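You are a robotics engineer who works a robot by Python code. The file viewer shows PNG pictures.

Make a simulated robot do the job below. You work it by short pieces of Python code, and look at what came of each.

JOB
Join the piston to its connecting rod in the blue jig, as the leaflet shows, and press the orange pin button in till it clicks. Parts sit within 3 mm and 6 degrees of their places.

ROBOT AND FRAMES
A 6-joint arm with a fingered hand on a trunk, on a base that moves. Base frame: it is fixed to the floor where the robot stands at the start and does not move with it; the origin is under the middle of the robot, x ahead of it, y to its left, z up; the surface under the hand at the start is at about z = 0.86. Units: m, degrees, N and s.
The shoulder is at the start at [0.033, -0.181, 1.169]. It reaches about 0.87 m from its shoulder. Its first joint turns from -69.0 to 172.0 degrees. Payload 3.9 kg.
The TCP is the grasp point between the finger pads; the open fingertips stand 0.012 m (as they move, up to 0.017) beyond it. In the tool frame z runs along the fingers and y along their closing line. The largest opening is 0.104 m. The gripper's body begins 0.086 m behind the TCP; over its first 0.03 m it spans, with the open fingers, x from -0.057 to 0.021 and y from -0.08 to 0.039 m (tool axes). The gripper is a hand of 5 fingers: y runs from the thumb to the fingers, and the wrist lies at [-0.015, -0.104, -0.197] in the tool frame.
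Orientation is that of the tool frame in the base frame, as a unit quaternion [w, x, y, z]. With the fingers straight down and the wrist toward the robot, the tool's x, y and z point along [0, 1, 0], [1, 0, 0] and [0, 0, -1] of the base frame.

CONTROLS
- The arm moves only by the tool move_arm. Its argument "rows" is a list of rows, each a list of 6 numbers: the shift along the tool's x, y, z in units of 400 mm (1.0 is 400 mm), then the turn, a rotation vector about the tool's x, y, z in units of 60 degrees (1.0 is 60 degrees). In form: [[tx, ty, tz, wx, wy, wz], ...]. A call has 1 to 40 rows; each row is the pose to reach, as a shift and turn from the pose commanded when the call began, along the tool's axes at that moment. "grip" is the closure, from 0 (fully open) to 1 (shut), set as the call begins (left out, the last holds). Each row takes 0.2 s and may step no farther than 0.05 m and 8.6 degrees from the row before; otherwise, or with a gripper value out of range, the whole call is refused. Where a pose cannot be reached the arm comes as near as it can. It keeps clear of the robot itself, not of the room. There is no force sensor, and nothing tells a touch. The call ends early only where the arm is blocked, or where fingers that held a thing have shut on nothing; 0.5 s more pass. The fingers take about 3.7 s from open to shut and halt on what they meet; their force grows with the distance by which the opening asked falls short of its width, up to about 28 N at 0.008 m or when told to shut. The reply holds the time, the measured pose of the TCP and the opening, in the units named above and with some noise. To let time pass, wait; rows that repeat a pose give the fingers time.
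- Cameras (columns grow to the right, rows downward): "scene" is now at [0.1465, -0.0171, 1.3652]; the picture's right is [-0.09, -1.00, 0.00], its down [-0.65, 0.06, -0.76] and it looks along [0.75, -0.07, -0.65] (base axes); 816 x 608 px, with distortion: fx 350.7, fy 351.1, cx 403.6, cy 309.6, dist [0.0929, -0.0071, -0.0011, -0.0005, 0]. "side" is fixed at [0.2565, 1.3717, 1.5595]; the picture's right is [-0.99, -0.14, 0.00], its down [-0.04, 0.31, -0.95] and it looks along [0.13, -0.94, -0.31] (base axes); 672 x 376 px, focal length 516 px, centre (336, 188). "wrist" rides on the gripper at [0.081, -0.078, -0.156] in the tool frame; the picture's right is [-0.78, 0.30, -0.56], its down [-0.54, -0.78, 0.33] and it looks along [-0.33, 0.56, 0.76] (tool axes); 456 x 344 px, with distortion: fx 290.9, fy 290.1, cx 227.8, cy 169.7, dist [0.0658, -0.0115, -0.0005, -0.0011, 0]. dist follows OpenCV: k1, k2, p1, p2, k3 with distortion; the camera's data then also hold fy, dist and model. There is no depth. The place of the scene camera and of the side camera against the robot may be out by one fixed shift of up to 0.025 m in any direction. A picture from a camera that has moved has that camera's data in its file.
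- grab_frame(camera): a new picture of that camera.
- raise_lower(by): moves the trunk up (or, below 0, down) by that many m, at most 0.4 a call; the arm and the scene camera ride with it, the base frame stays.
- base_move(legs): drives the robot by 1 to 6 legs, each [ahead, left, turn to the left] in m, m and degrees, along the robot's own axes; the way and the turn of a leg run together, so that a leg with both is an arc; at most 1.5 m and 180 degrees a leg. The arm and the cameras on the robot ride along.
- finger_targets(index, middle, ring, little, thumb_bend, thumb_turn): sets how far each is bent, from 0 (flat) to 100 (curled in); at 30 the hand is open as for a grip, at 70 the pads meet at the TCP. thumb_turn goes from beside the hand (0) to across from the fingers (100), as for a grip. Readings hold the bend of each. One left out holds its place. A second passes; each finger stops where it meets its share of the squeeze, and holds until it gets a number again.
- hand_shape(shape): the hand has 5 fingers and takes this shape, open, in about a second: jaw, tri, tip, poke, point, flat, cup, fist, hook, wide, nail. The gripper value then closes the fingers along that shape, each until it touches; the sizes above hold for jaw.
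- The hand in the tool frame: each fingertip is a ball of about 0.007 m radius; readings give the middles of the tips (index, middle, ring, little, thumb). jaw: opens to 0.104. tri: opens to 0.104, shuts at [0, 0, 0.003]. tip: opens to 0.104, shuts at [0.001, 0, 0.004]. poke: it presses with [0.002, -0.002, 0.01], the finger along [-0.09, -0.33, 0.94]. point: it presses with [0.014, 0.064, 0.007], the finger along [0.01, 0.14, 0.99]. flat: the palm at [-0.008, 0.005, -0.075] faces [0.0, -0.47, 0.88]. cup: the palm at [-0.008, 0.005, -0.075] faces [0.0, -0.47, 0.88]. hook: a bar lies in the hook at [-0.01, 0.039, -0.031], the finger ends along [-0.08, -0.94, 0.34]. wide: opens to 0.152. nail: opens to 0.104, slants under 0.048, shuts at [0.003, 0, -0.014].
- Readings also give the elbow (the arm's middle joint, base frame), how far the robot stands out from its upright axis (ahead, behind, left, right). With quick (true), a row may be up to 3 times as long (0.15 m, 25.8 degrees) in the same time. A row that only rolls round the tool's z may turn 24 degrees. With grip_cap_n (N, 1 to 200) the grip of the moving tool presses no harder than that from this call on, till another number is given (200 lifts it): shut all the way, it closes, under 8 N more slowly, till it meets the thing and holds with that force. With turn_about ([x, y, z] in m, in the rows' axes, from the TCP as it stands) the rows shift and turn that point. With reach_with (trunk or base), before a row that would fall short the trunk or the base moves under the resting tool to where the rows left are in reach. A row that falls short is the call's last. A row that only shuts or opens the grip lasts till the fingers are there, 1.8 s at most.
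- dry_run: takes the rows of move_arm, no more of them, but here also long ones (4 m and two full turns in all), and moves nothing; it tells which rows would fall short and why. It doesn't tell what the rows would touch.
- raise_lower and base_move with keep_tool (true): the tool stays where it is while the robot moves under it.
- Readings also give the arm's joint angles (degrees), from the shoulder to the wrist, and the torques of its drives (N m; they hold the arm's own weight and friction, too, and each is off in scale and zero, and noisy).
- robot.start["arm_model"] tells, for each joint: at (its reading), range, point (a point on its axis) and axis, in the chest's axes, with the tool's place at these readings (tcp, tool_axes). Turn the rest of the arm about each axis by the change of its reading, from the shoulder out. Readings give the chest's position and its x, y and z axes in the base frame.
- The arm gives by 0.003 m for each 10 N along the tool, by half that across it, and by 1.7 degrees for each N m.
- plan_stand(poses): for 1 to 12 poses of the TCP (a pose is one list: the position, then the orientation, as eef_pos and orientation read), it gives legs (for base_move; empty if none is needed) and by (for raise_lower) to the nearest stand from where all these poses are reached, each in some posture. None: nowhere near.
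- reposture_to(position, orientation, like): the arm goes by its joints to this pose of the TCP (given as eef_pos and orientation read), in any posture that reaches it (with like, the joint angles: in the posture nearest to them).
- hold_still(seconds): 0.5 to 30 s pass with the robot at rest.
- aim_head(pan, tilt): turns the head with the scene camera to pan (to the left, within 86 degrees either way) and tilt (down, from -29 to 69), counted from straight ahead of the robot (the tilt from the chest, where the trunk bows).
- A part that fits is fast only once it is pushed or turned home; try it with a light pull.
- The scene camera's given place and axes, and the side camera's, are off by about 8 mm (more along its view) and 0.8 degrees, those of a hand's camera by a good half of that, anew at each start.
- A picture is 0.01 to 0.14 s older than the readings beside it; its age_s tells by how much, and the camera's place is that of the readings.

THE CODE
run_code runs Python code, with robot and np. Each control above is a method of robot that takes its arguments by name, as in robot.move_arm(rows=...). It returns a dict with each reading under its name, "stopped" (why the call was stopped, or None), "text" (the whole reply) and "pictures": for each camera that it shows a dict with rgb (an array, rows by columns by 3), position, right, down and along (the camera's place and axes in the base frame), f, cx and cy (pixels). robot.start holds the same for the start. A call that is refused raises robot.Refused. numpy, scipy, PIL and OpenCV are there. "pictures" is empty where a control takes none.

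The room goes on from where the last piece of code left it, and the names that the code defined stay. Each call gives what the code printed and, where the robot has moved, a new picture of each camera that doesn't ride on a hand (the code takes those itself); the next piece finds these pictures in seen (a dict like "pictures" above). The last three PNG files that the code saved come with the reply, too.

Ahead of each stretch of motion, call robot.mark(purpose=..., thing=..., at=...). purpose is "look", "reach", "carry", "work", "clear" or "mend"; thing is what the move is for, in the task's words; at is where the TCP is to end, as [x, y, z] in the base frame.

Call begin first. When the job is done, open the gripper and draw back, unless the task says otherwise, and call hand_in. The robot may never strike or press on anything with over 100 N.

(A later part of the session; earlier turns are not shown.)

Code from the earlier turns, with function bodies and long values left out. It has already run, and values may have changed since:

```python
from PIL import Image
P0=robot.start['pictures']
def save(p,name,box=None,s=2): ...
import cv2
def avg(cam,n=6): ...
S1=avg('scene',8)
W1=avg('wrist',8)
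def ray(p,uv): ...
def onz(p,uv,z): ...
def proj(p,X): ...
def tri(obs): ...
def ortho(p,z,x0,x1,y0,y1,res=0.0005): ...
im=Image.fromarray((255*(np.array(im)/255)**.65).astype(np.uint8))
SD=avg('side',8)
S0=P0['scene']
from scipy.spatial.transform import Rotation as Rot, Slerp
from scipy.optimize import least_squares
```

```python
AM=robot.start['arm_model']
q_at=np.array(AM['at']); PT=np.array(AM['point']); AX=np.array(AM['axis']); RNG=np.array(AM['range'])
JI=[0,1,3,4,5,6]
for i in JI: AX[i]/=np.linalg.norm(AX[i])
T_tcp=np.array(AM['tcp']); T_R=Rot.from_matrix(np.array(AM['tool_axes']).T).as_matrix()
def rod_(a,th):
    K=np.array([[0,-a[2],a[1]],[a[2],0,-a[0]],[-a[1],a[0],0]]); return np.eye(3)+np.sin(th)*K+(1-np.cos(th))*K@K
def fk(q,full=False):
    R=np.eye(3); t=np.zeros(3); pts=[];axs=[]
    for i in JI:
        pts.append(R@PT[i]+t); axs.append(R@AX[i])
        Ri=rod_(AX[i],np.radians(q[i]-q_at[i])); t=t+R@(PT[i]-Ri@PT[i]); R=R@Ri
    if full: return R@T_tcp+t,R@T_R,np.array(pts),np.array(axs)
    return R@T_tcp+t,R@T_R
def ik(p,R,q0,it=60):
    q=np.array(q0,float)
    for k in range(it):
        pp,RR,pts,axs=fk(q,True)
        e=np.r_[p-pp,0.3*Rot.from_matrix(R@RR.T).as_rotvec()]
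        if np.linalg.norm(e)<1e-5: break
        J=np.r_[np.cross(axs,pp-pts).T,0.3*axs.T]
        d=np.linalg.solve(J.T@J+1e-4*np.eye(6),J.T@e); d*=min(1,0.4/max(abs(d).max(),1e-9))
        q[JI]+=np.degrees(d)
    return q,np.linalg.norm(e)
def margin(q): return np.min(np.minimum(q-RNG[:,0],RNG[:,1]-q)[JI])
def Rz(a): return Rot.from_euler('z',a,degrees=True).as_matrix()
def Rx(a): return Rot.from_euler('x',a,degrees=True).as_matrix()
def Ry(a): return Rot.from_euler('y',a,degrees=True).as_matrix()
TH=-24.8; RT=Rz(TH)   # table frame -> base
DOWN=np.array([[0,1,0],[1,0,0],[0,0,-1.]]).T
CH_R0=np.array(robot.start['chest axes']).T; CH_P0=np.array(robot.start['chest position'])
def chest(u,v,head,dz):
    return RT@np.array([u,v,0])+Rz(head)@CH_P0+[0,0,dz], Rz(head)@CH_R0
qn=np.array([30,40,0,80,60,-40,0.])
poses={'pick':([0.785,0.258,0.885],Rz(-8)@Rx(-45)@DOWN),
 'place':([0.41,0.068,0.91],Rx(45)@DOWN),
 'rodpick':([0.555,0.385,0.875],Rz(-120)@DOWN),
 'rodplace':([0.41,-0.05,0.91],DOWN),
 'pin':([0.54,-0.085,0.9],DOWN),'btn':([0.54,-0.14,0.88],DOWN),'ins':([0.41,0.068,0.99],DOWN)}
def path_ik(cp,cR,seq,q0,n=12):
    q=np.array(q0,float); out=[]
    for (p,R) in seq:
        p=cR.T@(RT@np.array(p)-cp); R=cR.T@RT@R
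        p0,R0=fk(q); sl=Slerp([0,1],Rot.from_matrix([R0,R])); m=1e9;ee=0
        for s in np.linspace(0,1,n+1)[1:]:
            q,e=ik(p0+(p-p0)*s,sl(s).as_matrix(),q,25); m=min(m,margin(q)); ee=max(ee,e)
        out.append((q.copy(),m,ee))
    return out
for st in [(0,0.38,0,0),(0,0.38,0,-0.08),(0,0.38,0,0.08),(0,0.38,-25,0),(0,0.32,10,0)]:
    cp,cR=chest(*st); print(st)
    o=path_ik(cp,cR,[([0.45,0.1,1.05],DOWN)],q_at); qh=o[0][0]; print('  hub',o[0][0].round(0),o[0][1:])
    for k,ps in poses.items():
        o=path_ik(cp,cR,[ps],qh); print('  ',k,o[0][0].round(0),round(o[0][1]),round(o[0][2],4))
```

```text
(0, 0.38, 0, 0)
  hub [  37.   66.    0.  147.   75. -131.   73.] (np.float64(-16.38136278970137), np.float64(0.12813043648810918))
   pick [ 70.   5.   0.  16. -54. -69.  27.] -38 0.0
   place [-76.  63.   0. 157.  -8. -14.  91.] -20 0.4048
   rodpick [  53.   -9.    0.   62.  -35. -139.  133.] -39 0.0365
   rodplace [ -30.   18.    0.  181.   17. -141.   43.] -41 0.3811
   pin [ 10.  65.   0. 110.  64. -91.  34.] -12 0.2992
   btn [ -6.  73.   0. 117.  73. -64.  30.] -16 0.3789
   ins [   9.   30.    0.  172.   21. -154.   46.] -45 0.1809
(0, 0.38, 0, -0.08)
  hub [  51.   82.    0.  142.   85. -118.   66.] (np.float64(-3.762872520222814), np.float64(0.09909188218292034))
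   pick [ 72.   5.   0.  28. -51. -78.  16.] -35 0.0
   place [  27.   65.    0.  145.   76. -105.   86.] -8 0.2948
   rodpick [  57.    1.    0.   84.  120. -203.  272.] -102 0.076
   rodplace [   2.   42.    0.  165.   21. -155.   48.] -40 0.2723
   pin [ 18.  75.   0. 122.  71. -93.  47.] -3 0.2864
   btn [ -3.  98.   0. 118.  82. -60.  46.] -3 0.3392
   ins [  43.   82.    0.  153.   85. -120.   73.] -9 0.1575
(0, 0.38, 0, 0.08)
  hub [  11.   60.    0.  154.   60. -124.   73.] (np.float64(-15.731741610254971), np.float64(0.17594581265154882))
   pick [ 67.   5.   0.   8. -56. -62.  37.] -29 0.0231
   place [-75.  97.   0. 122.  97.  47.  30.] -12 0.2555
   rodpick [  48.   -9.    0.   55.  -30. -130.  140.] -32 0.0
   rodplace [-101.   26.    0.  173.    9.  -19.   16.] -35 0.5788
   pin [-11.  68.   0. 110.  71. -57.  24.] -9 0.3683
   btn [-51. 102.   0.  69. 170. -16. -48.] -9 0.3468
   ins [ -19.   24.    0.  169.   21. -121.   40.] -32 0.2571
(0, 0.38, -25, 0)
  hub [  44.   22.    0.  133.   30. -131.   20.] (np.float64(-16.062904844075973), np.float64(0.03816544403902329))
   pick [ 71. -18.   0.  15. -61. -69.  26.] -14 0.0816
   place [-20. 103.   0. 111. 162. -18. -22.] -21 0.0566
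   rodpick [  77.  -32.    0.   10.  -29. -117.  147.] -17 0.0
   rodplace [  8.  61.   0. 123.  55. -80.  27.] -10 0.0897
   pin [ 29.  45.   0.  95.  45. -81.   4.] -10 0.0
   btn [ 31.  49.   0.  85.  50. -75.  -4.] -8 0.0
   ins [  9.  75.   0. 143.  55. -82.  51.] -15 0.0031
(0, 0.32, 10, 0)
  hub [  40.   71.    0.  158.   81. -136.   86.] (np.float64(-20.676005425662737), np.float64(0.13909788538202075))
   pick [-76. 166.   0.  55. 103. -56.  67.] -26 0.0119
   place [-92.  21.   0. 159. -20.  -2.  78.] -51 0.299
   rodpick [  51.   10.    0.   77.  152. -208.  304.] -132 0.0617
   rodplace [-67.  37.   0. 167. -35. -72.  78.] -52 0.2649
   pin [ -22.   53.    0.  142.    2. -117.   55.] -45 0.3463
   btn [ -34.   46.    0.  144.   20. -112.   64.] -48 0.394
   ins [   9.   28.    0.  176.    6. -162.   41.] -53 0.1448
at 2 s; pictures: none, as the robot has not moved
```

```python
import time
def brod(a,th):
    K=np.array([[0,-a[2],a[1]],[a[2],0,-a[0]],[-a[1],a[0],0]]); return np.eye(3)+np.sin(th)[:,None,None]*K+(1-np.cos(th))[:,None,None]*(K@K)
def bfk(Q):
    n=len(Q); R=np.tile(np.eye(3),(n,1,1)); t=np.zeros((n,3)); pts=[];axs=[]
    for i in JI:
        pts.append(R@PT[i]+t); axs.append(R@AX[i])
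        Ri=brod(AX[i],np.radians(Q[:,i]-q_at[i])); t=t+np.einsum('nij,nj->ni',R,PT[i]-Ri@PT[i]); R=R@Ri
    return R@T_tcp+t,R@T_R,np.stack(pts,1),np.stack(axs,1)
def bik(P,R,Q0,it=40):
    Q=np.array(Q0,float)
    for k in range(it):
        pp,RR,pts,axs=bfk(Q)
        e=np.c_[P-pp,0.3*Rot.from_matrix(R@RR.transpose(0,2,1)).as_rotvec()]
        Jt=np.concatenate([np.cross(axs,pp[:,None]-pts),0.3*axs],2)
        d=np.linalg.solve(Jt@Jt.transpose(0,2,1)+1e-4*np.eye(6),(Jt@e[:,:,None]))[:,:,0]
        d*=np.minimum(1,0.4/np.maximum(abs(d).max(1),1e-9))[:,None]
        Q[:,JI]+=np.degrees(d); Q=np.clip(Q,RNG[:,0]-25,RNG[:,1]+25)
    return Q,np.linalg.norm(e,axis=1)
def bmargin(Q): return np.minimum(Q-RNG[:,0],RNG[:,1]-Q)[:,JI].min(1)
stands=[(0,v,h,dz) for v in (0,0.1,0.2,0.3,0.4) for h in (-40,-25,-10,5,20) for dz in (-0.12,0,0.12)]
CS=[chest(*s) for s in stands]
def evalpose(p,R,seeds=([30,40,0,80,40,-70,0.],[70,0,0,30,-50,-70,30.],[50,0,0,60,-30,-100,130.],[30,40,0,80,-120,70,0.],[60,0,0,50,130,90,-40.])):
    P=np.array([cR.T@(RT@np.array(p)-cp) for cp,cR in CS]); RR=np.array([cR.T@RT@R for cp,cR in CS])
    best=np.full(len(CS),-99.); bq=np.zeros((len(CS),7))
    for s in seeds:
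        Q,e=bik(P,RR,np.tile(s,(len(CS),1))); m=np.where(e<1e-3,bmargin(Q),-99); k=m>best+0.5; best[k]=m[k]; bq[k]=Q[k]
    return best,bq
t=time.time()
poses['rodpick2']=([0.555,0.385,0.875],Rz(60)@DOWN); poses['rodplace2']=([0.41,-0.05,0.91],Rz(180)@DOWN)
res={k:evalpose(*ps) for k,ps in poses.items()}
print(time.time()-t,list(poses))
for i,s in enumerate(stands): print(s,[int(res[k][0][i]) for k in poses])
```

```text
1.1332132816314697 ['pick', 'place', 'rodpick', 'rodplace', 'pin', 'btn', 'ins', 'rodpick2', 'rodplace2']
(0, 0, -40, -0.12) [-99, -99, -99, -99, -24, -15, -99, -99, -99]
(0, 0, -40, 0) [-99, -24, -99, -99, -23, -13, -99, -99, -99]
(0, 0, -40, 0.12) [-99, -22, -99, -99, -17, -8, -99, -99, -18]
(0, 0, -25, -0.12) [-99, 0, -99, -99, -7, 2, -99, -99, -99]
(0, 0, -25, 0) [-99, 5, -99, -99, -7, 3, -99, -99, -99]
(0, 0, -25, 0.12) [-99, -2, -99, -20, -2, 6, -99, -99, -99]
(0, 0, -10, -0.12) [-99, 3, -99, -16, -6, -7, -99, -9, -99]
(0, 0, -10, 0) [-99, 9, -99, -18, 11, 12, -99, -9, -99]
(0, 0, -10, 0.12) [-99, 17, -99, -12, 15, 27, -99, -99, -99]
(0, 0, 5, -0.12) [-99, -2, -99, -24, 5, -99, -16, -3, -99]
(0, 0, 5, 0) [-99, 1, -99, -2, 21, 24, -22, -2, -99]
(0, 0, 5, 0.12) [-99, 9, -99, 7, 24, 24, 0, 0, -22]
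(0, 0, 20, -0.12) [-99, -99, -99, -99, -99, -99, -99, 11, 14]
(0, 0, 20, 0) [-99, -99, -99, -18, -99, -99, -6, 12, 5]
(0, 0, 20, 0.12) [-99, 7, -99, 0, -99, -99, -2, 13, 9]
(0, 0.1, -40, -0.12) [-99, 4, -99, -99, -6, 2, -99, -99, -99]
(0, 0.1, -40, 0) [-99, 3, -99, -21, -6, 3, -99, -99, -99]
(0, 0.1, -40, 0.12) [-99, -11, -99, -16, -2, 6, -99, -99, -23]
(0, 0.1, -25, -0.12) [-99, 12, -99, -13, -2, -1, -99, -11, -99]
(0, 0.1, -25, 0) [-99, 17, -99, -8, 13, 16, -99, -13, -99]
(0, 0.1, -25, 0.12) [-99, 7, -99, -2, 14, 24, -99, -99, -99]
(0, 0.1, -10, -0.12) [-99, 5, -99, -99, -9, 8, -14, -9, -99]
(0, 0.1, -10, 0) [-99, 10, -99, -2, 11, 19, -23, -10, -99]
(0, 0.1, -10, 0.12) [-99, 25, -99, 8, 30, 32, -8, -7, -99]
(0, 0.1, 5, -0.12) [-99, -99, -99, -99, -99, -99, -99, 1, -17]
(0, 0.1, 5, 0) [-99, -99, -99, -99, -99, -99, -11, 2, -10]
(0, 0.1, 5, 0.12) [-99, 8, -99, 3, 20, -99, 0, 4, -12]
(0, 0.1, 20, -0.12) [-99, -99, -99, -99, -99, -99, -19, 5, -99]
(0, 0.1, 20, 0) [-99, -99, -99, -99, -99, -99, -24, 21, -99]
(0, 0.1, 20, 0.12) [-99, -99, -99, -99, -99, -99, -5, 21, -99]
(0, 0.2, -40, -0.12) [-99, 16, -99, -12, 4, 7, -99, -18, -99]
(0, 0.2, -40, 0) [-99, 10, -99, 1, 11, 20, -99, -16, -99]
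(0, 0.2, -40, 0.12) [-99, 14, -99, 5, 12, 21, -99, -11, -24]
(0, 0.2, -25, -0.12) [-99, 18, -99, -23, -2, 5, -22, -8, -99]
(0, 0.2, -25, 0) [-99, 24, -99, 1, 15, 22, -14, -10, -99]
(0, 0.2, -25, 0.12) [-99, 17, -99, 14, 33, 41, -13, -6, -99]
(0, 0.2, -10, -0.12) [-99, -99, -99, -99, -99, -99, -99, 0, -99]
(0, 0.2, -10, 0) [-99, -99, -99, -99, 19, -99, -19, -1, -99]
(0, 0.2, -10, 0.12) [-99, 14, -99, -99, 31, 37, 1, 0, -24]
(0, 0.2, 5, -0.12) [-99, -99, -19, -99, -99, -99, -99, 8, -99]
(0, 0.2, 5, 0) [-99, -99, -99, -99, -99, -99, -99, 12, -99]
(0, 0.2, 5, 0.12) [-99, -99, -99, -99, -99, -99, -99, 13, 18]
(0, 0.2, 20, -0.12) [19, -99, -99, -99, -99, -99, -99, 0, -99]
(0, 0.2, 20, 0) [9, -99, -99, -99, -99, -99, -99, 17, -99]
(0, 0.2, 20, 0.12) [-99, -99, -5, -99, -99, -99, -99, 34, -99]
(0, 0.3, -40, -0.12) [-99, 19, -99, -12, 7, 12, -21, -9, -99]
(0, 0.3, -40, 0) [-99, 19, -99, 6, 21, 27, -6, -8, -99]
(0, 0.3, -40, 0.12) [-99, 32, -99, 27, 27, 33, -3, -5, -21]
(0, 0.3, -25, -0.12) [-99, -99, -99, -99, 8, 17, -99, 1, -99]
(0, 0.3, -25, 0) [-99, 0, -99, -99, 25, 33, -17, 0, -99]
(0, 0.3, -25, 0.12) [-99, 23, -99, 18, 41, 48, 7, 2, -99]
(0, 0.3, -10, -0.12) [-99, -99, -23, -99, -99, -99, -99, 6, -99]
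(0, 0.3, -10, 0) [-99, -99, -10, -99, -99, -99, -99, 12, -99]
(0, 0.3, -10, 0.12) [-99, -99, -99, -99, 38, 43, -99, 12, -16]
(0, 0.3, 5, -0.12) [17, -99, -99, -99, -99, -99, -99, 6, -99]
(0, 0.3, 5, 0) [5, -99, -23, -99, -99, -99, -99, 13, -99]
(0, 0.3, 5, 0.12) [-99, -99, -6, -99, -99, -99, -99, 28, -99]
(0, 0.3, 20, -0.12) [21, -99, -99, -99, -99, -99, -99, 14, -99]
(0, 0.3, 20, 0) [30, -99, -99, -99, -99, -99, -99, 18, -99]
(0, 0.3, 20, 0.12) [15, -99, -18, -99, -99, -99, -99, 30, -99]
(0, 0.4, -40, -0.12) [-99, 27, -99, 4, 16, 21, -12, 2, -99]
(0, 0.4, -40, 0) [-99, 31, -99, 20, 27, 34, -8, 1, -99]
(0, 0.4, -40, 0.12) [-99, 42, -99, 36, 38, 42, 12, 3, -12]
(0, 0.4, -25, -0.12) [-99, -99, -19, -99, 18, 24, 6, 4, -99]
(0, 0.4, -25, 0) [-99, -99, -7, -99, 35, 40, -99, 13, -99]
(0, 0.4, -25, 0.12) [-99, 37, -99, -99, 49, 53, 8, 13, -20]
(0, 0.4, -10, -0.12) [-7, -99, -99, -99, -99, -99, -99, 7, -99]
(0, 0.4, -10, 0) [-99, -99, -18, -99, -99, -99, -99, 21, -18]
(0, 0.4, -10, 0.12) [-99, -99, -2, -99, 22, 47, -99, 27, -9]
(0, 0.4, 5, -0.12) [30, -99, -99, -99, -99, -99, -99, 12, -99]
(0, 0.4, 5, 0) [32, -99, -99, -99, -99, -99, -99, 22, -99]
(0, 0.4, 5, 0.12) [-99, -99, -13, -99, -99, -99, -99, 34, -99]
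(0, 0.4, 20, -0.12) [19, -99, -99, -99, -99, -99, -99, -99, -99]
(0, 0.4, 20, 0) [29, -99, -99, -99, -99, -99, -99, -99, -99]
(0, 0.4, 20, 0.12) [33, -99, -21, -99, -99, -99, -99, 27, -99]
at 2 s; pictures: none, as the robot has not moved
```

```python
def state():
    return robot.grab_frame(camera='side')
VIEWS={}
def snap(name,cams=('scene','wrist','side'),n=6):
    out={}
    for cam in cams:
        rs=[robot.grab_frame(camera=cam) for _ in range(n)]
        ps=[r['pictures'][cam] for r in rs]
        p=dict(ps[-1]); p['flt']=np.mean([q['rgb'].astype(np.float32) for q in ps],0); p['rgb']=np.clip(p['flt']+.5,0,255).astype(np.uint8)
        for k in ('position','right','down','along'): p[k]=np.mean([q[k] for q in ps],0)
        p['cam']=cam; p['st']={k:v for k,v in LAST.items() if k not in('pictures','text')}; p['stand']=STAND; p['name']=name+'_'+cam
        p['sd']=np.std([q['position'] for q in ps],0)
        VIEWS[p['name']]=p; out[cam]=p
    return out
LAST=robot.start; STAND=0
for nm,p,c in (('s0_scene',S0,'scene'),('s1_scene',S1,'scene'),('s1_wrist',W1,'wrist'),('s1_side',SD,'side')):
    p['cam']=c; p['st']={k:v for k,v in LAST.items() if k not in('pictures','text')}; p['stand']=0; p['name']=nm; p['flt']=p['rgb'].astype(np.float32); VIEWS[nm]=p
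print(state().keys())
def leg_to(u,v,head):
    x,y,h=LAST['robot x, y, heading']; d=(RT@[u,v,0])-[x,y,0]; th=head-h
    k=1 if abs(th)<1e-3 else np.radians(th/2)/np.sin(np.radians(th/2))
    l=Rz(-h-th/2)@d*k
    return [float(l[0]),float(l[1]),float(th)]
def tcp_after(u,v,head):
    x,y,h=LAST['robot x, y, heading']
    return (RT@[u,v,0]+Rz(head-h)@(np.array(LAST['eef_pos'])-[x,y,0])).tolist()
lg=leg_to(-0.005,0.37,12); print(lg)
robot.mark(purpose='reach',thing='piston',at=tcp_after(-0.005,0.37,12))
LAST=robot.base_move(legs=[lg]); STAND=1
print(LAST['text'])
LAST=robot.aim_head(pan=-57,tilt=42)
print(LAST['text'])
V=snap('s2'); print(V['scene']['sd'],V['wrist']['sd'])
save(V['wrist'],'a.png',s=2.5)
```

```text
dict_keys(['stopped', 'text', 'taken', 'pictures'])
[0.1845485421043075, 0.32326000195958937, 12.2]
time_s: 4.3
eef_pos: [0.5662, -0.1751, 1.284]
orientation: [-0.001, 0.63, 0.776, 0.001]
finger_gap: 0.1039
shape: jaw
bend: [30.0, 30.0, 30.0, 30.0, 30.0, 97.0]
fingertips: [[0.0065, 0.0574, 0.0027], [-0.0107, 0.0594, 0.0041], [-0.0278, 0.0591, 0.0003], [-0.0425, 0.0574, -0.0192], [-0.0006, -0.0596, 0.0025]]
joint angles: [45.7, 110.9, 0.0, 88.0, 110.6, -94.4, -2.0]
joint torques: [3.15, 12.07, 0.63, -1.04, -0.68, 0.56, 0.14]
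elbow: [0.2306, -0.1546, 1.2763]
trunk travel left (down, up): [-0.276, 0.181]
robot x, y, heading: [0.1498, 0.3351, 11.8]
stands out: [0.377, 0.319, 0.284, 0.643]
chest position: [0.1464, 0.3252, 1.1715]
chest axes: [[0.9751, 0.2039, -0.0873], [-0.2043, 0.9789, 0.0037], [0.0862, 0.0142, 0.9962]]
head pan, tilt: [-50.0, 33.0]
time_s: 5.4
eef_pos: [0.5663, -0.176, 1.2845]
orientation: [-0.001, 0.63, 0.776, 0.001]
finger_gap: 0.1039
shape: jaw
bend: [30.0, 30.0, 30.0, 30.0, 30.0, 97.0]
fingertips: [[0.0065, 0.0574, 0.0027], [-0.0107, 0.0594, 0.0041], [-0.0278, 0.0591, 0.0003], [-0.0425, 0.0574, -0.0192], [-0.0006, -0.0596, 0.0025]]
joint angles: [45.8, 110.8, 0.0, 88.1, 110.5, -94.5, -1.9]
joint torques: [2.9, 12.5, 0.12, -0.36, -0.56, 0.73, 0.2]
elbow: [0.2326, -0.1537, 1.2761]
trunk travel left (down, up): [-0.276, 0.181]
robot x, y, heading: [0.1498, 0.335, 11.8]
stands out: [0.377, 0.319, 0.284, 0.644]
chest position: [0.1475, 0.3249, 1.1717]
chest axes: [[0.9751, 0.2038, -0.087], [-0.2042, 0.9789, 0.0044], [0.086, 0.0134, 0.9962]]
head pan, tilt: [-56.9, 42.1]
[0. 0. 0.] [0. 0. 0.]
at 5 s; pictures: scene, side, a.png
```

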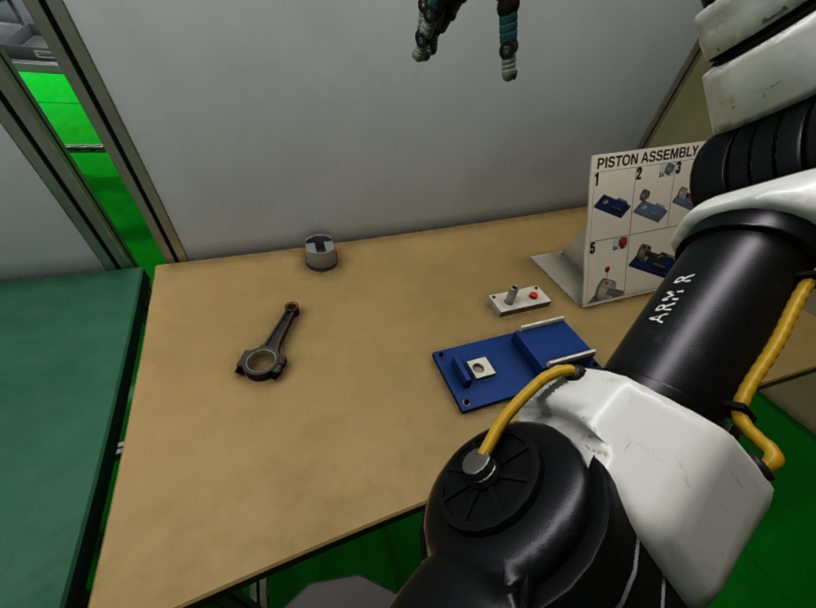

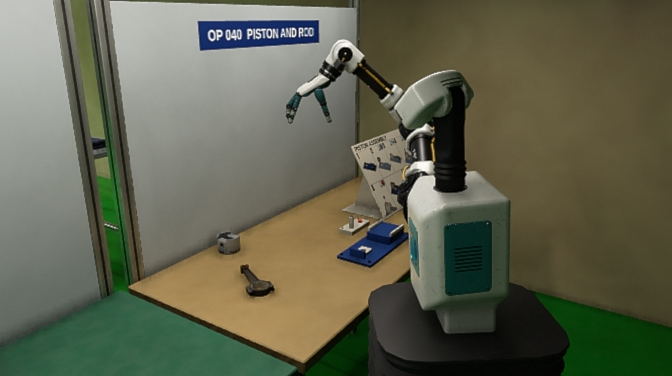

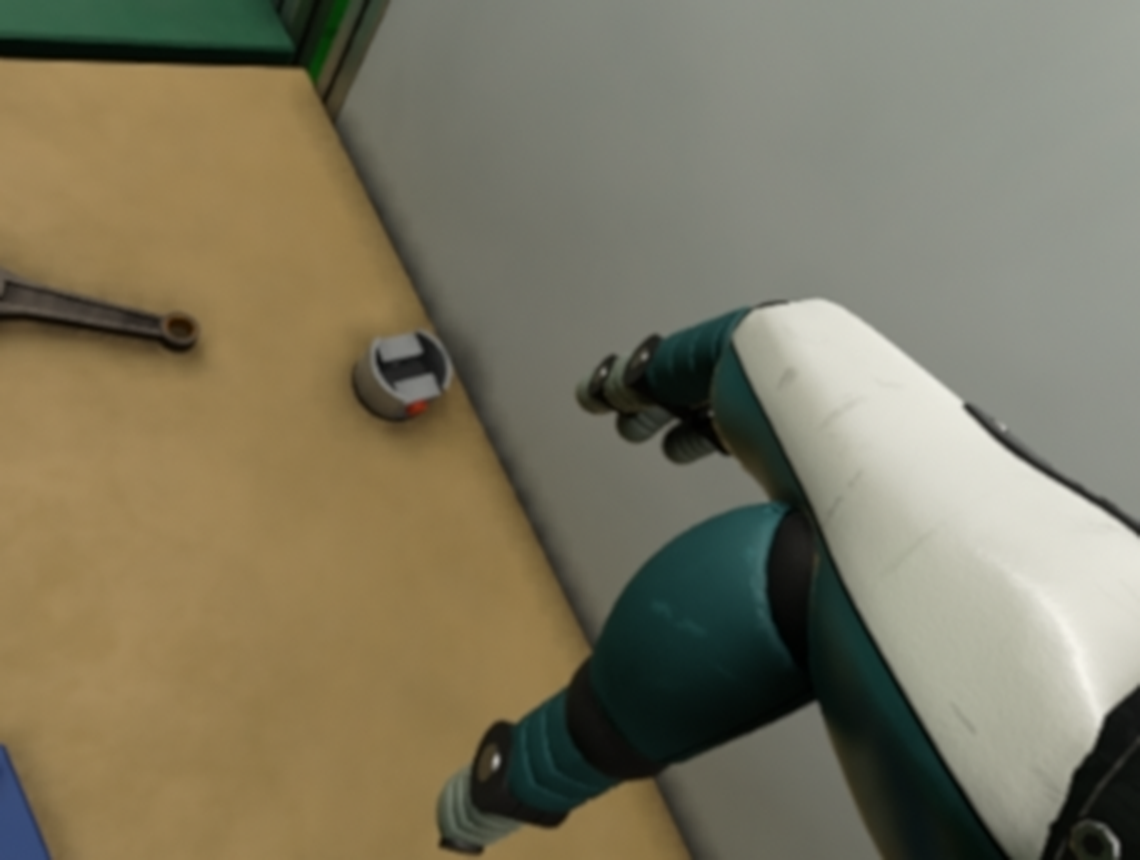

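```python
from PIL import ImageDraw
def zoom(p,box,s,curves=None,pts=None,gamma=0.8,grid=10):
    a=p['flt'] if 'flt' in p else p['rgb'].astype(np.float32)
    x0,y0,x1,y1=[int(b) for b in box]
    M=np.array([[1/s,0,x0-0.5+0.5/s],[0,1/s,y0-0.5+0.5/s]])
    b=cv2.warpAffine(a,M,(int((x1-x0)*s),int((y1-y0)*s)),flags=cv2.INTER_CUBIC|cv2.WARP_INVERSE_MAP)
    im=Image.fromarray((255*np.clip(b/255,0,1)**gamma).astype(np.uint8)); d=ImageDraw.Draw(im)
    f=lambda uv:((uv[0]-x0+0.5)*s-0.5,(uv[1]-y0+0.5)*s-0.5)
    if grid:
        for x in range((x0//grid+1)*grid,x1,grid): X=f((x,0))[0]; d.line([(X,0),(X,6)],fill='yellow'); d.text((X-8,7),str(x),fill='yellow')
        for y in range((y0//grid+1)*grid,y1,grid): Y=f((0,y))[1]; d.line([(0,Y),(6,Y)],fill='yellow'); d.text((8,Y-5),str(y),fill='yellow')
    for c in (curves or []):
        d.line([f(q) for q in c],fill=(0,255,0))
    for pp,col in (pts or []):
        for q in pp: X,Y=f(q); d.ellipse([X-1,Y-1,X+1,Y+1],fill=col)
    return im
def sheet(ims,name,w=1500):
    x=y=h=0; pos=[]
    for im in ims:
        if x+im.width>w and x>0: x=0;y+=h+4;h=0
        pos.append((x,y)); x+=im.width+4; h=max(h,im.height)
    W=max(p[0]+im.width for p,im in zip(pos,ims)); o=Image.new('RGB',(W,y+h))
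    for p,im in zip(pos,ims): o.paste(im,p)
    o.save(name)
S2=V['scene'];W2=V['wrist'];D2=V['side']
sheet([zoom(S2,(425,275,605,420),8)],'a.png')
sheet([zoom(S2,(295,225,350,280),12),zoom(W2,(132,122,190,177),12),zoom(S2,(225,295,310,390),7),zoom(D2,(210,224,250,260),16)],'b.png')
sheet([zoom(S2,(400,0,530,90),5),zoom(S1,(460,90,580,185),5),zoom(D2,(275,80,345,130),9),zoom(SD,(370,65,430,115),9)],'c.png')
```

```text
at 5 s; pictures: a.png, b.png, c.png
```

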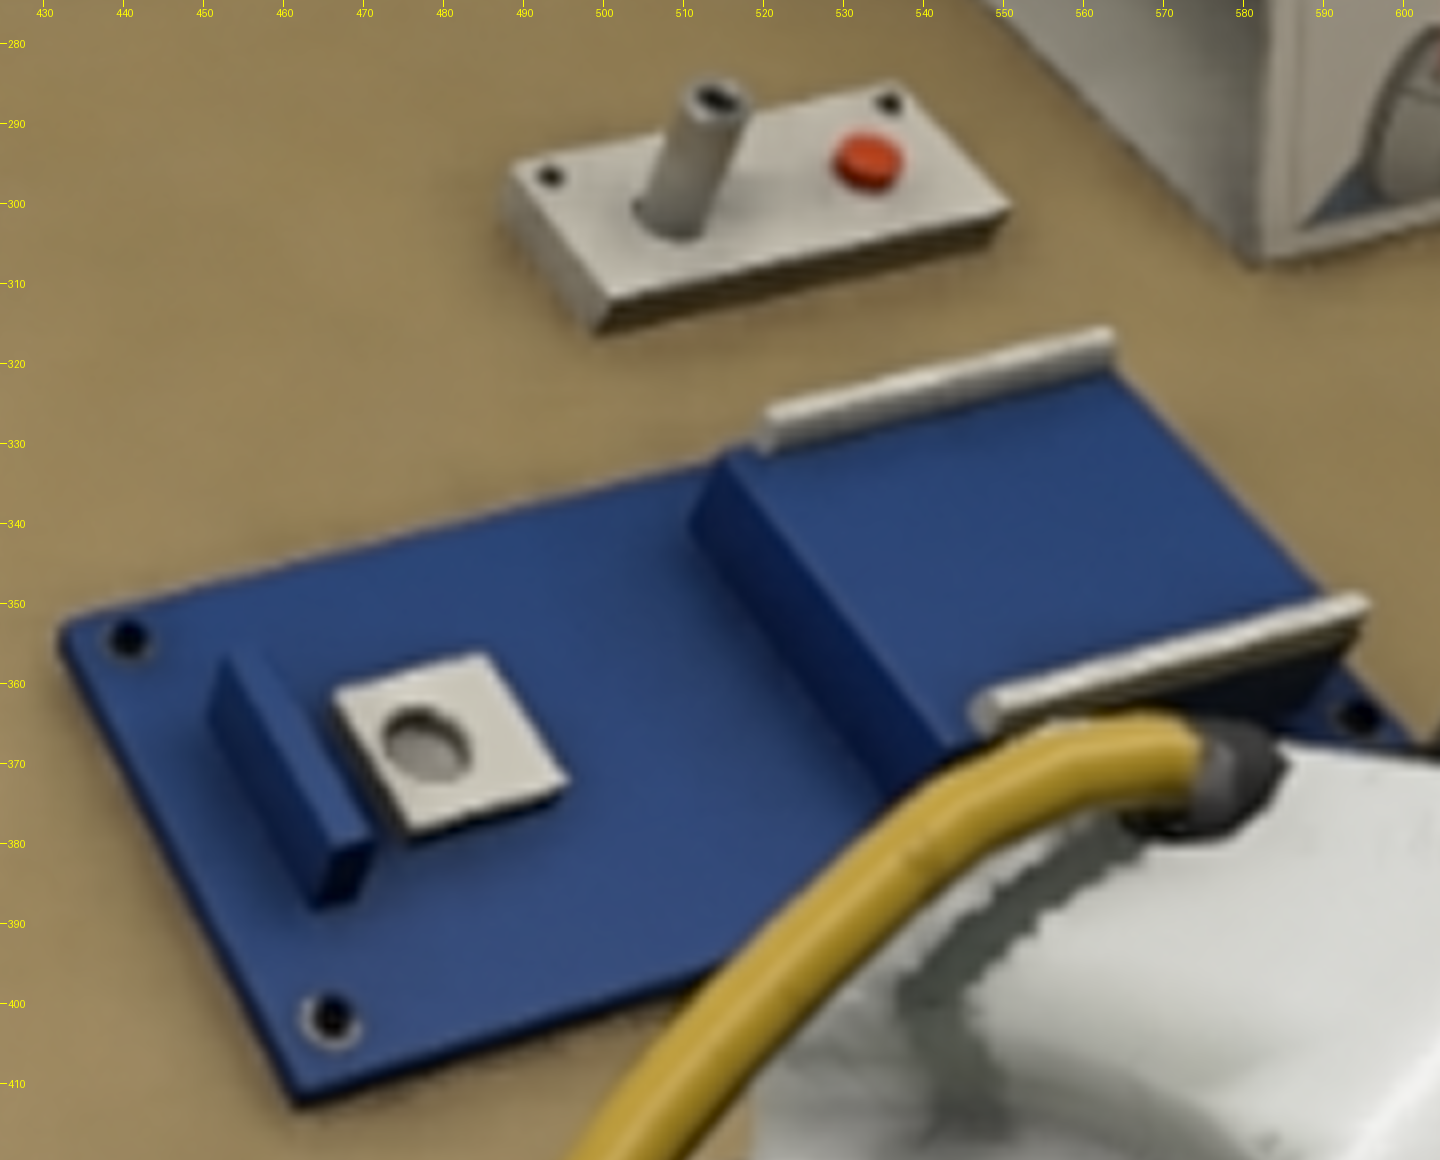

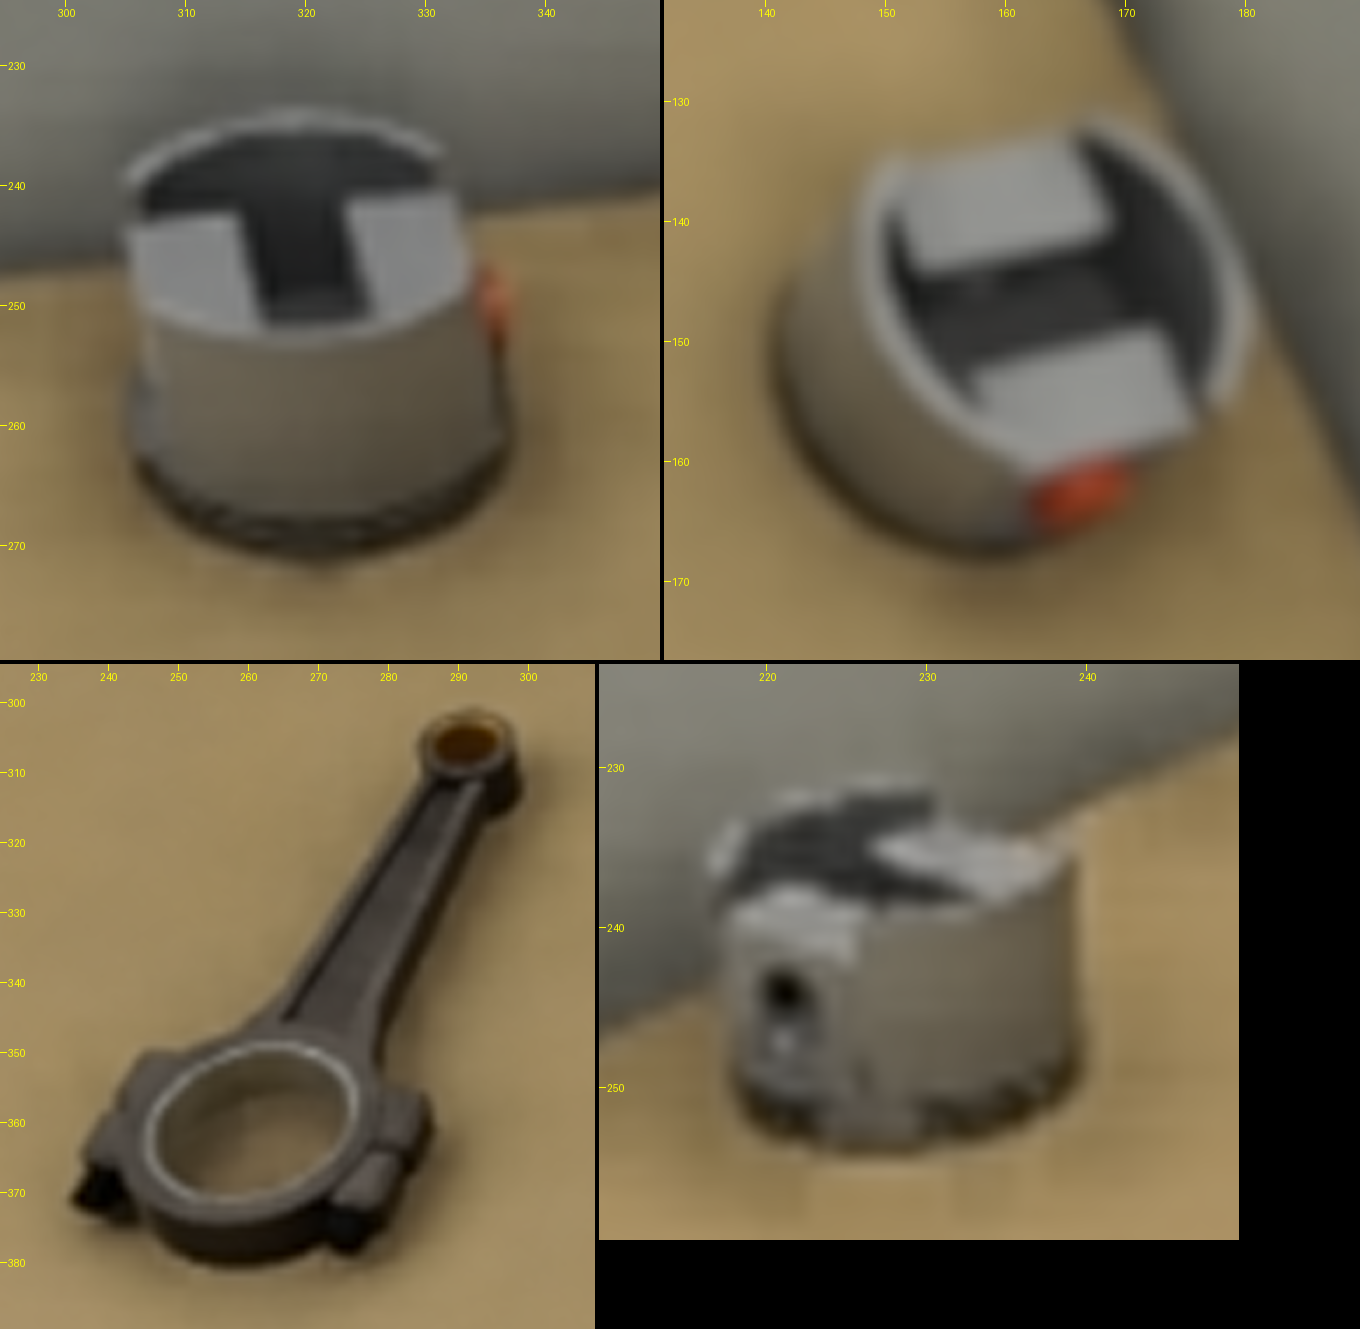

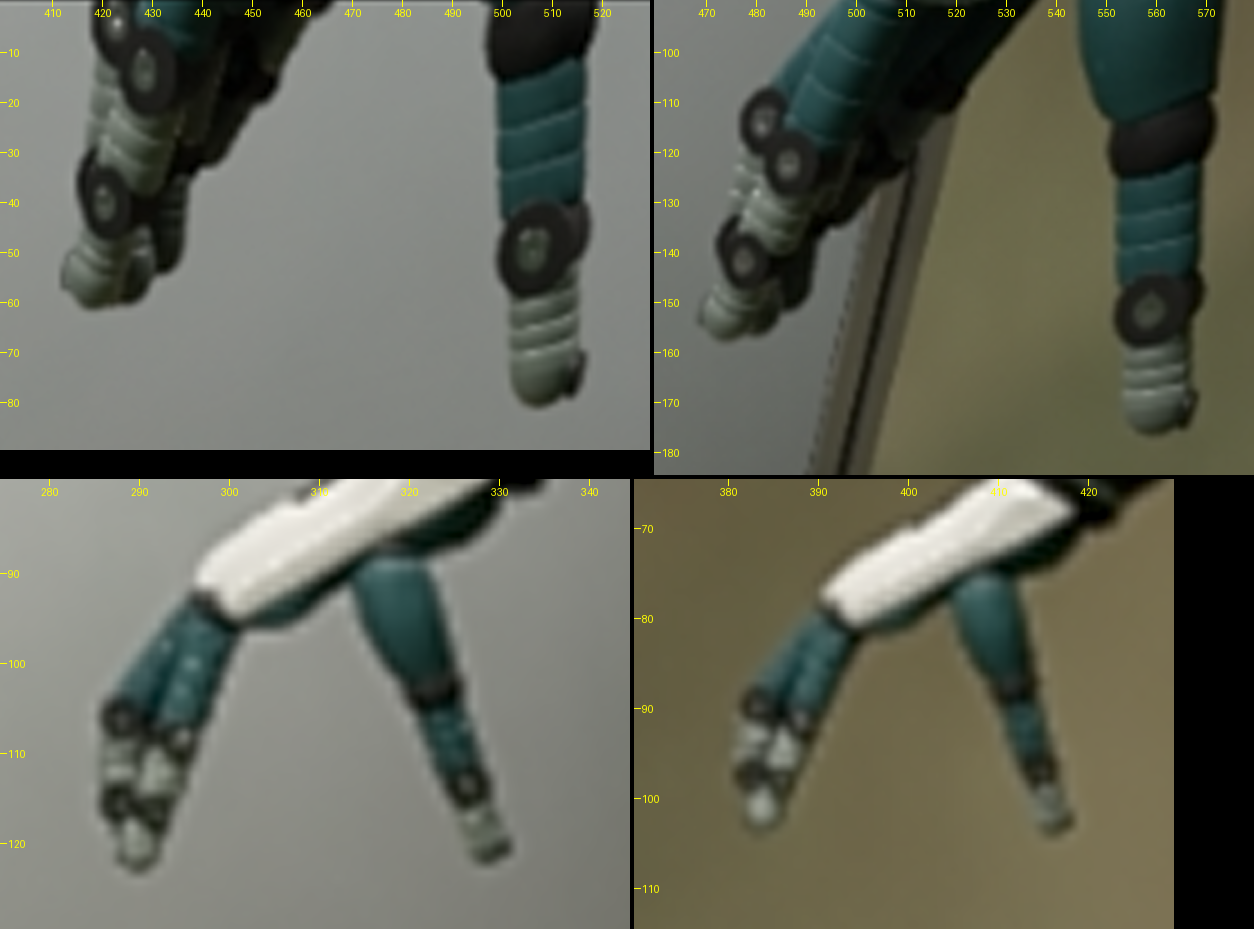

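```python
PAR={}; PRI={}
def addp(n,v,s):
    PAR[n]=np.array(v,float).reshape(-1).copy(); PRI[n]=(PAR[n].copy(),np.broadcast_to(np.array(s,float),PAR[n].shape).copy())
def rv(w):
    th=np.linalg.norm(w)
    return np.eye(3) if th<1e-12 else rod_(w/th,np.radians(th))
for c,k in (('scene',1),('side',1),('wrist',0.6)): addp('c_'+c,np.zeros(6),np.array([.006,.006,.01,.6,.6,.6])*k)
addp('shift',np.zeros(3),0.012); addp('shift_r',np.zeros(3),0.006); addp('shift_d',np.zeros(3),0.01)
STC={}
def reg_views():
    for n,p in VIEWS.items():
        key='v_'+n if p['cam']!='side' else None
        if key and key not in PAR: addp(key,np.zeros(6),[.0003]*3+[.05]*3)
        s=p['stand']
        if 'st%d'%s not in PAR:
            addp('st%d'%s,np.zeros(3),[.003,.003,.2] if s else [1e-5,1e-5,1e-3]); STC[s]=RT.T@np.array(p['st']['chest position'])*[1,1,0]
def stT(P,s):
    e=P['st%d'%s]; R=rv(np.array([0,0,e[2]])); return R,STC[s]-R@STC[s]+[e[0],e[1],0]
def camT(P,n):
    p=VIEWS[n]; c=p['cam']
    if 'R0' not in p: p['R0']=Rot.from_matrix(RT.T@np.c_[p['right'],p['down'],p['along']]).as_matrix(); p['t0']=RT.T@p['position']
    R=p['R0']; e=P['c_'+c]; t=p['t0']
    if c!='side':
        d=P['v_'+n]; t=t+R@d[:3]; R=R@rv(d[3:])
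    t=t+R@e[:3]; R=R@rv(e[3:])
    if c=='scene': t=t+P['shift']+RT.T@np.array(p['st']['chest axes']).T@P['shift_r']
    if c=='side': t=t+P['shift']+P['shift_d']
    else: Rs,ts=stT(P,p['stand']); R=Rs@R; t=Rs@t+ts
    q={k:p[k] for k in ('f','cx','cy','fy','dist','rgb','flt') if k in p}; q.update(position=t,right=R[:,0],down=R[:,1],along=R[:,2]); return q
def q2R(q): return Rot.from_quat([q[1],q[2],q[3],q[0]]).as_matrix()
def tool_raw(st): return RT.T@np.array(st['eef_pos']),RT.T@q2R(st['orientation'])
# nominal wrist mount
for n in ('s1_wrist','s2_wrist'):
    p=VIEWS[n]; t,R=tool_raw(p['st']); print(R.T@(RT.T@p['position']-t),(R.T@RT.T@np.c_[p['right'],p['down'],p['along']]).T.ravel())
p=P0['wrist']; t,R=tool_raw(robot.start); WM_t=R.T@(RT.T@p['position']-t); WM_R=Rot.from_matrix(R.T@RT.T@np.c_[p['right'],p['down'],p['along']]).as_matrix()
def toolT(P,n):
    n=n.rsplit('_',1)[0]+'_wrist'; p=VIEWS[n]
    if 'R0' not in p: camT(P,n)
    d=P['v_'+n]; R=p['R0']; t=p['t0']+R@d[:3]; R=R@rv(d[3:])@WM_R.T; t=t-R@WM_t
    Rs,ts=stT(P,p['stand']); return Rs@t+ts,Rs@R
reg_views()
OBS={'s0_scene':dict(sBL=(429.6,415.6),sFL=(410.4,474.9),sFR=(617.9,555.9),kBL=(445.9,437.1),kBR=(470.6,444.9),kFR=(465.4,468.9),kFL=(439.6,459.6),tL=(544.6,393.6),tR=(616.6,413.9),pin=(567.1,393.6),btn=(602.4,418.9),rs=(350.8,308.9),rb=(295.9,337.9),TBL=(306,248.2),TFL=(82.5,449.5)),
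's2_scene':dict(sBL=(440.6,354.3),sFL=(466.1,401.7),sFR=(594.6,364.2),kBL=(466.2,360.8),kBR=(485.2,356.1),kFR=(495.9,372.3),kFL=(475.9,378.7),tL=(493.3,296.6),tR=(535.7,287.4),pin=(513.9,287.1),btn=(533.2,294.3),rs=(291.1,305.9),rb=(260.6,360),TBL=(155.5,265),F4=(507.8,75.2),F0=(418,55)),
's1_scene':dict(F4=(559.4,170.4),F0=(474.2,152.2),pin=(308.7,393.2),btn=(344,397),sBL=(169,512),sFR=(384.3,498),tL=(293.3,404.3),tR=(353,386.3)),
's2_side':dict(F4=(328.8,120.3),F0=(289.8,120.9)),
's1_side':dict(F4=(416.1,102.3),F0=(383.8,101.8),TBL=(128,286.5),TFL=(304,365),sBL=(341.3,253.9),sFL=(368.9,261.4),rs=(244,265.9),rb=(258.8,285.2),pin=(350.9,216.1),btn=(359.6,219.4)),
's2_wrist':dict(F4=(187.7,326.9),F0=(237.7,157.7),rs=(71.7,130.9),TBL=(122.1,26.9)),
's1_wrist':dict(btn=(20.8,147.8),tR=(43.3,154.8))}
for k in set(k for o in OBS.values() for k in o if k[0]!='F'):
    addp('X_'+k,tri([(camT(PAR,n),o[k]) for n,o in OBS.items() if k in o])[0],1)
def res_pts(P):
    r=[]
    for n,o in OBS.items():
        c=camT(P,n); X=[]; w=[]
        for k in o:
            if k[0]=='F': t,R=toolT(P,n); X.append(t+R@VIEWS[n]['st']['fingertips'][int(k[1])]); w.append(1/1.0)
            else: X.append(P['X_'+k]); w.append(1/0.4)
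        r.append(((proj(c,X)-np.array(list(o.values())))*np.array(w)[:,None]).ravel())
    return np.concatenate(r)
def solve(fun,names,it=8):
    sl={};i=0
    for n in names: sl[n]=slice(i,i+len(PAR[n])); i+=len(PAR[n])
    x0=np.concatenate([PAR[n] for n in names]); m=np.concatenate([PRI[n][0] for n in names]); s=np.concatenate([PRI[n][1] for n in names])
    def f(x):
        P=dict(PAR); P.update({n:x[sl[n]] for n in names}); return np.r_[fun(P),(x-m)/s]
    o=least_squares(f,x0,x_scale='jac',max_nfev=it)
    for n in names: PAR[n]=o.x[sl[n]].copy()
    sd=np.sqrt(np.diag(np.linalg.inv(o.jac.T@o.jac)))
    return {n:sd[sl[n]] for n in names}
sd=solve(res_pts,list(PAR))
for n in PAR:
    if n[:2]!='v_': print(n,PAR[n],sd[n])
print(res_pts(PAR).std(),abs(res_pts(PAR)).max())
```

```text
[ 0.0817 -0.0764 -0.1559] [-0.7758  0.2977 -0.5563 -0.5358 -0.7764  0.3319 -0.3331  0.5556  0.7619]
[ 0.0809 -0.077  -0.1537] [-0.7772  0.2923 -0.5573 -0.5323 -0.7778  0.3344 -0.3357  0.5565  0.76  ]
c_scene [ 0.0002  0.0012 -0.0098  0.047   0.4125 -0.1008] [0.0019 0.0046 0.0036 0.1701 0.182  0.1462]
c_side [-0.003  -0.0021  0.0025  0.0286  0.0791  0.2093] [0.0055 0.0056 0.0083 0.2385 0.207  0.2016]
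c_wrist [ 0.0021 -0.0017 -0.0021 -0.0282 -0.1389 -0.3698] [0.0011 0.0011 0.0014 0.2144 0.2702 0.222 ]
shift [ 0.0042 -0.0077  0.0125] [0.0047 0.0052 0.0065]
shift_r [-0.0022 -0.0029  0.0012] [0.0043 0.0041 0.0053]
shift_d [0.0094 0.0009 0.0049] [0.0074 0.0082 0.0078]
st0 [-0. -0.  0.] [0.    0.    0.001]
st1 [ 0.0003  0.0016 -0.0861] [0.0017 0.0022 0.1003]
X_rb [0.5397 0.3944 0.8771] [0.0031 0.0037 0.0027]
X_kFL [0.3929 0.0596 0.8781] [0.0025 0.0026 0.0029]
X_btn [ 0.5453 -0.1651  0.8817] [0.0021 0.0019 0.0026]
X_tL [ 0.568  -0.0808  0.8763] [0.0026 0.0021 0.0029]
X_pin [ 0.5476 -0.1055  0.9152] [0.0023 0.002  0.0025]
X_sFL [0.3612 0.0939 0.8718] [0.0024 0.0027 0.0028]
X_tR [ 0.567  -0.1887  0.8768] [0.0022 0.0018 0.0026]
X_TBL [0.8718 0.5722 0.859 ] [0.0043 0.0047 0.0031]
X_kBL [0.4295 0.059  0.8799] [0.0025 0.0026 0.003 ]
X_TFL [0.2553 0.5773 0.8506] [0.0034 0.0048 0.0031]
X_kFR [0.3914 0.0216 0.8815] [0.0024 0.0025 0.0029]
X_rs [0.6541 0.3293 0.8787] [0.0031 0.0035 0.0027]
X_kBR [0.4289 0.0211 0.881 ] [0.0025 0.0025 0.0029]
X_sBL [0.4615 0.0936 0.8723] [0.0024 0.0026 0.0026]
X_sFR [ 0.3589 -0.1667  0.8741] [0.0021 0.0021 0.0029]
0.3801054512278444 0.9254061969585337
at 5 s; pictures: none, as the robot has not moved
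```

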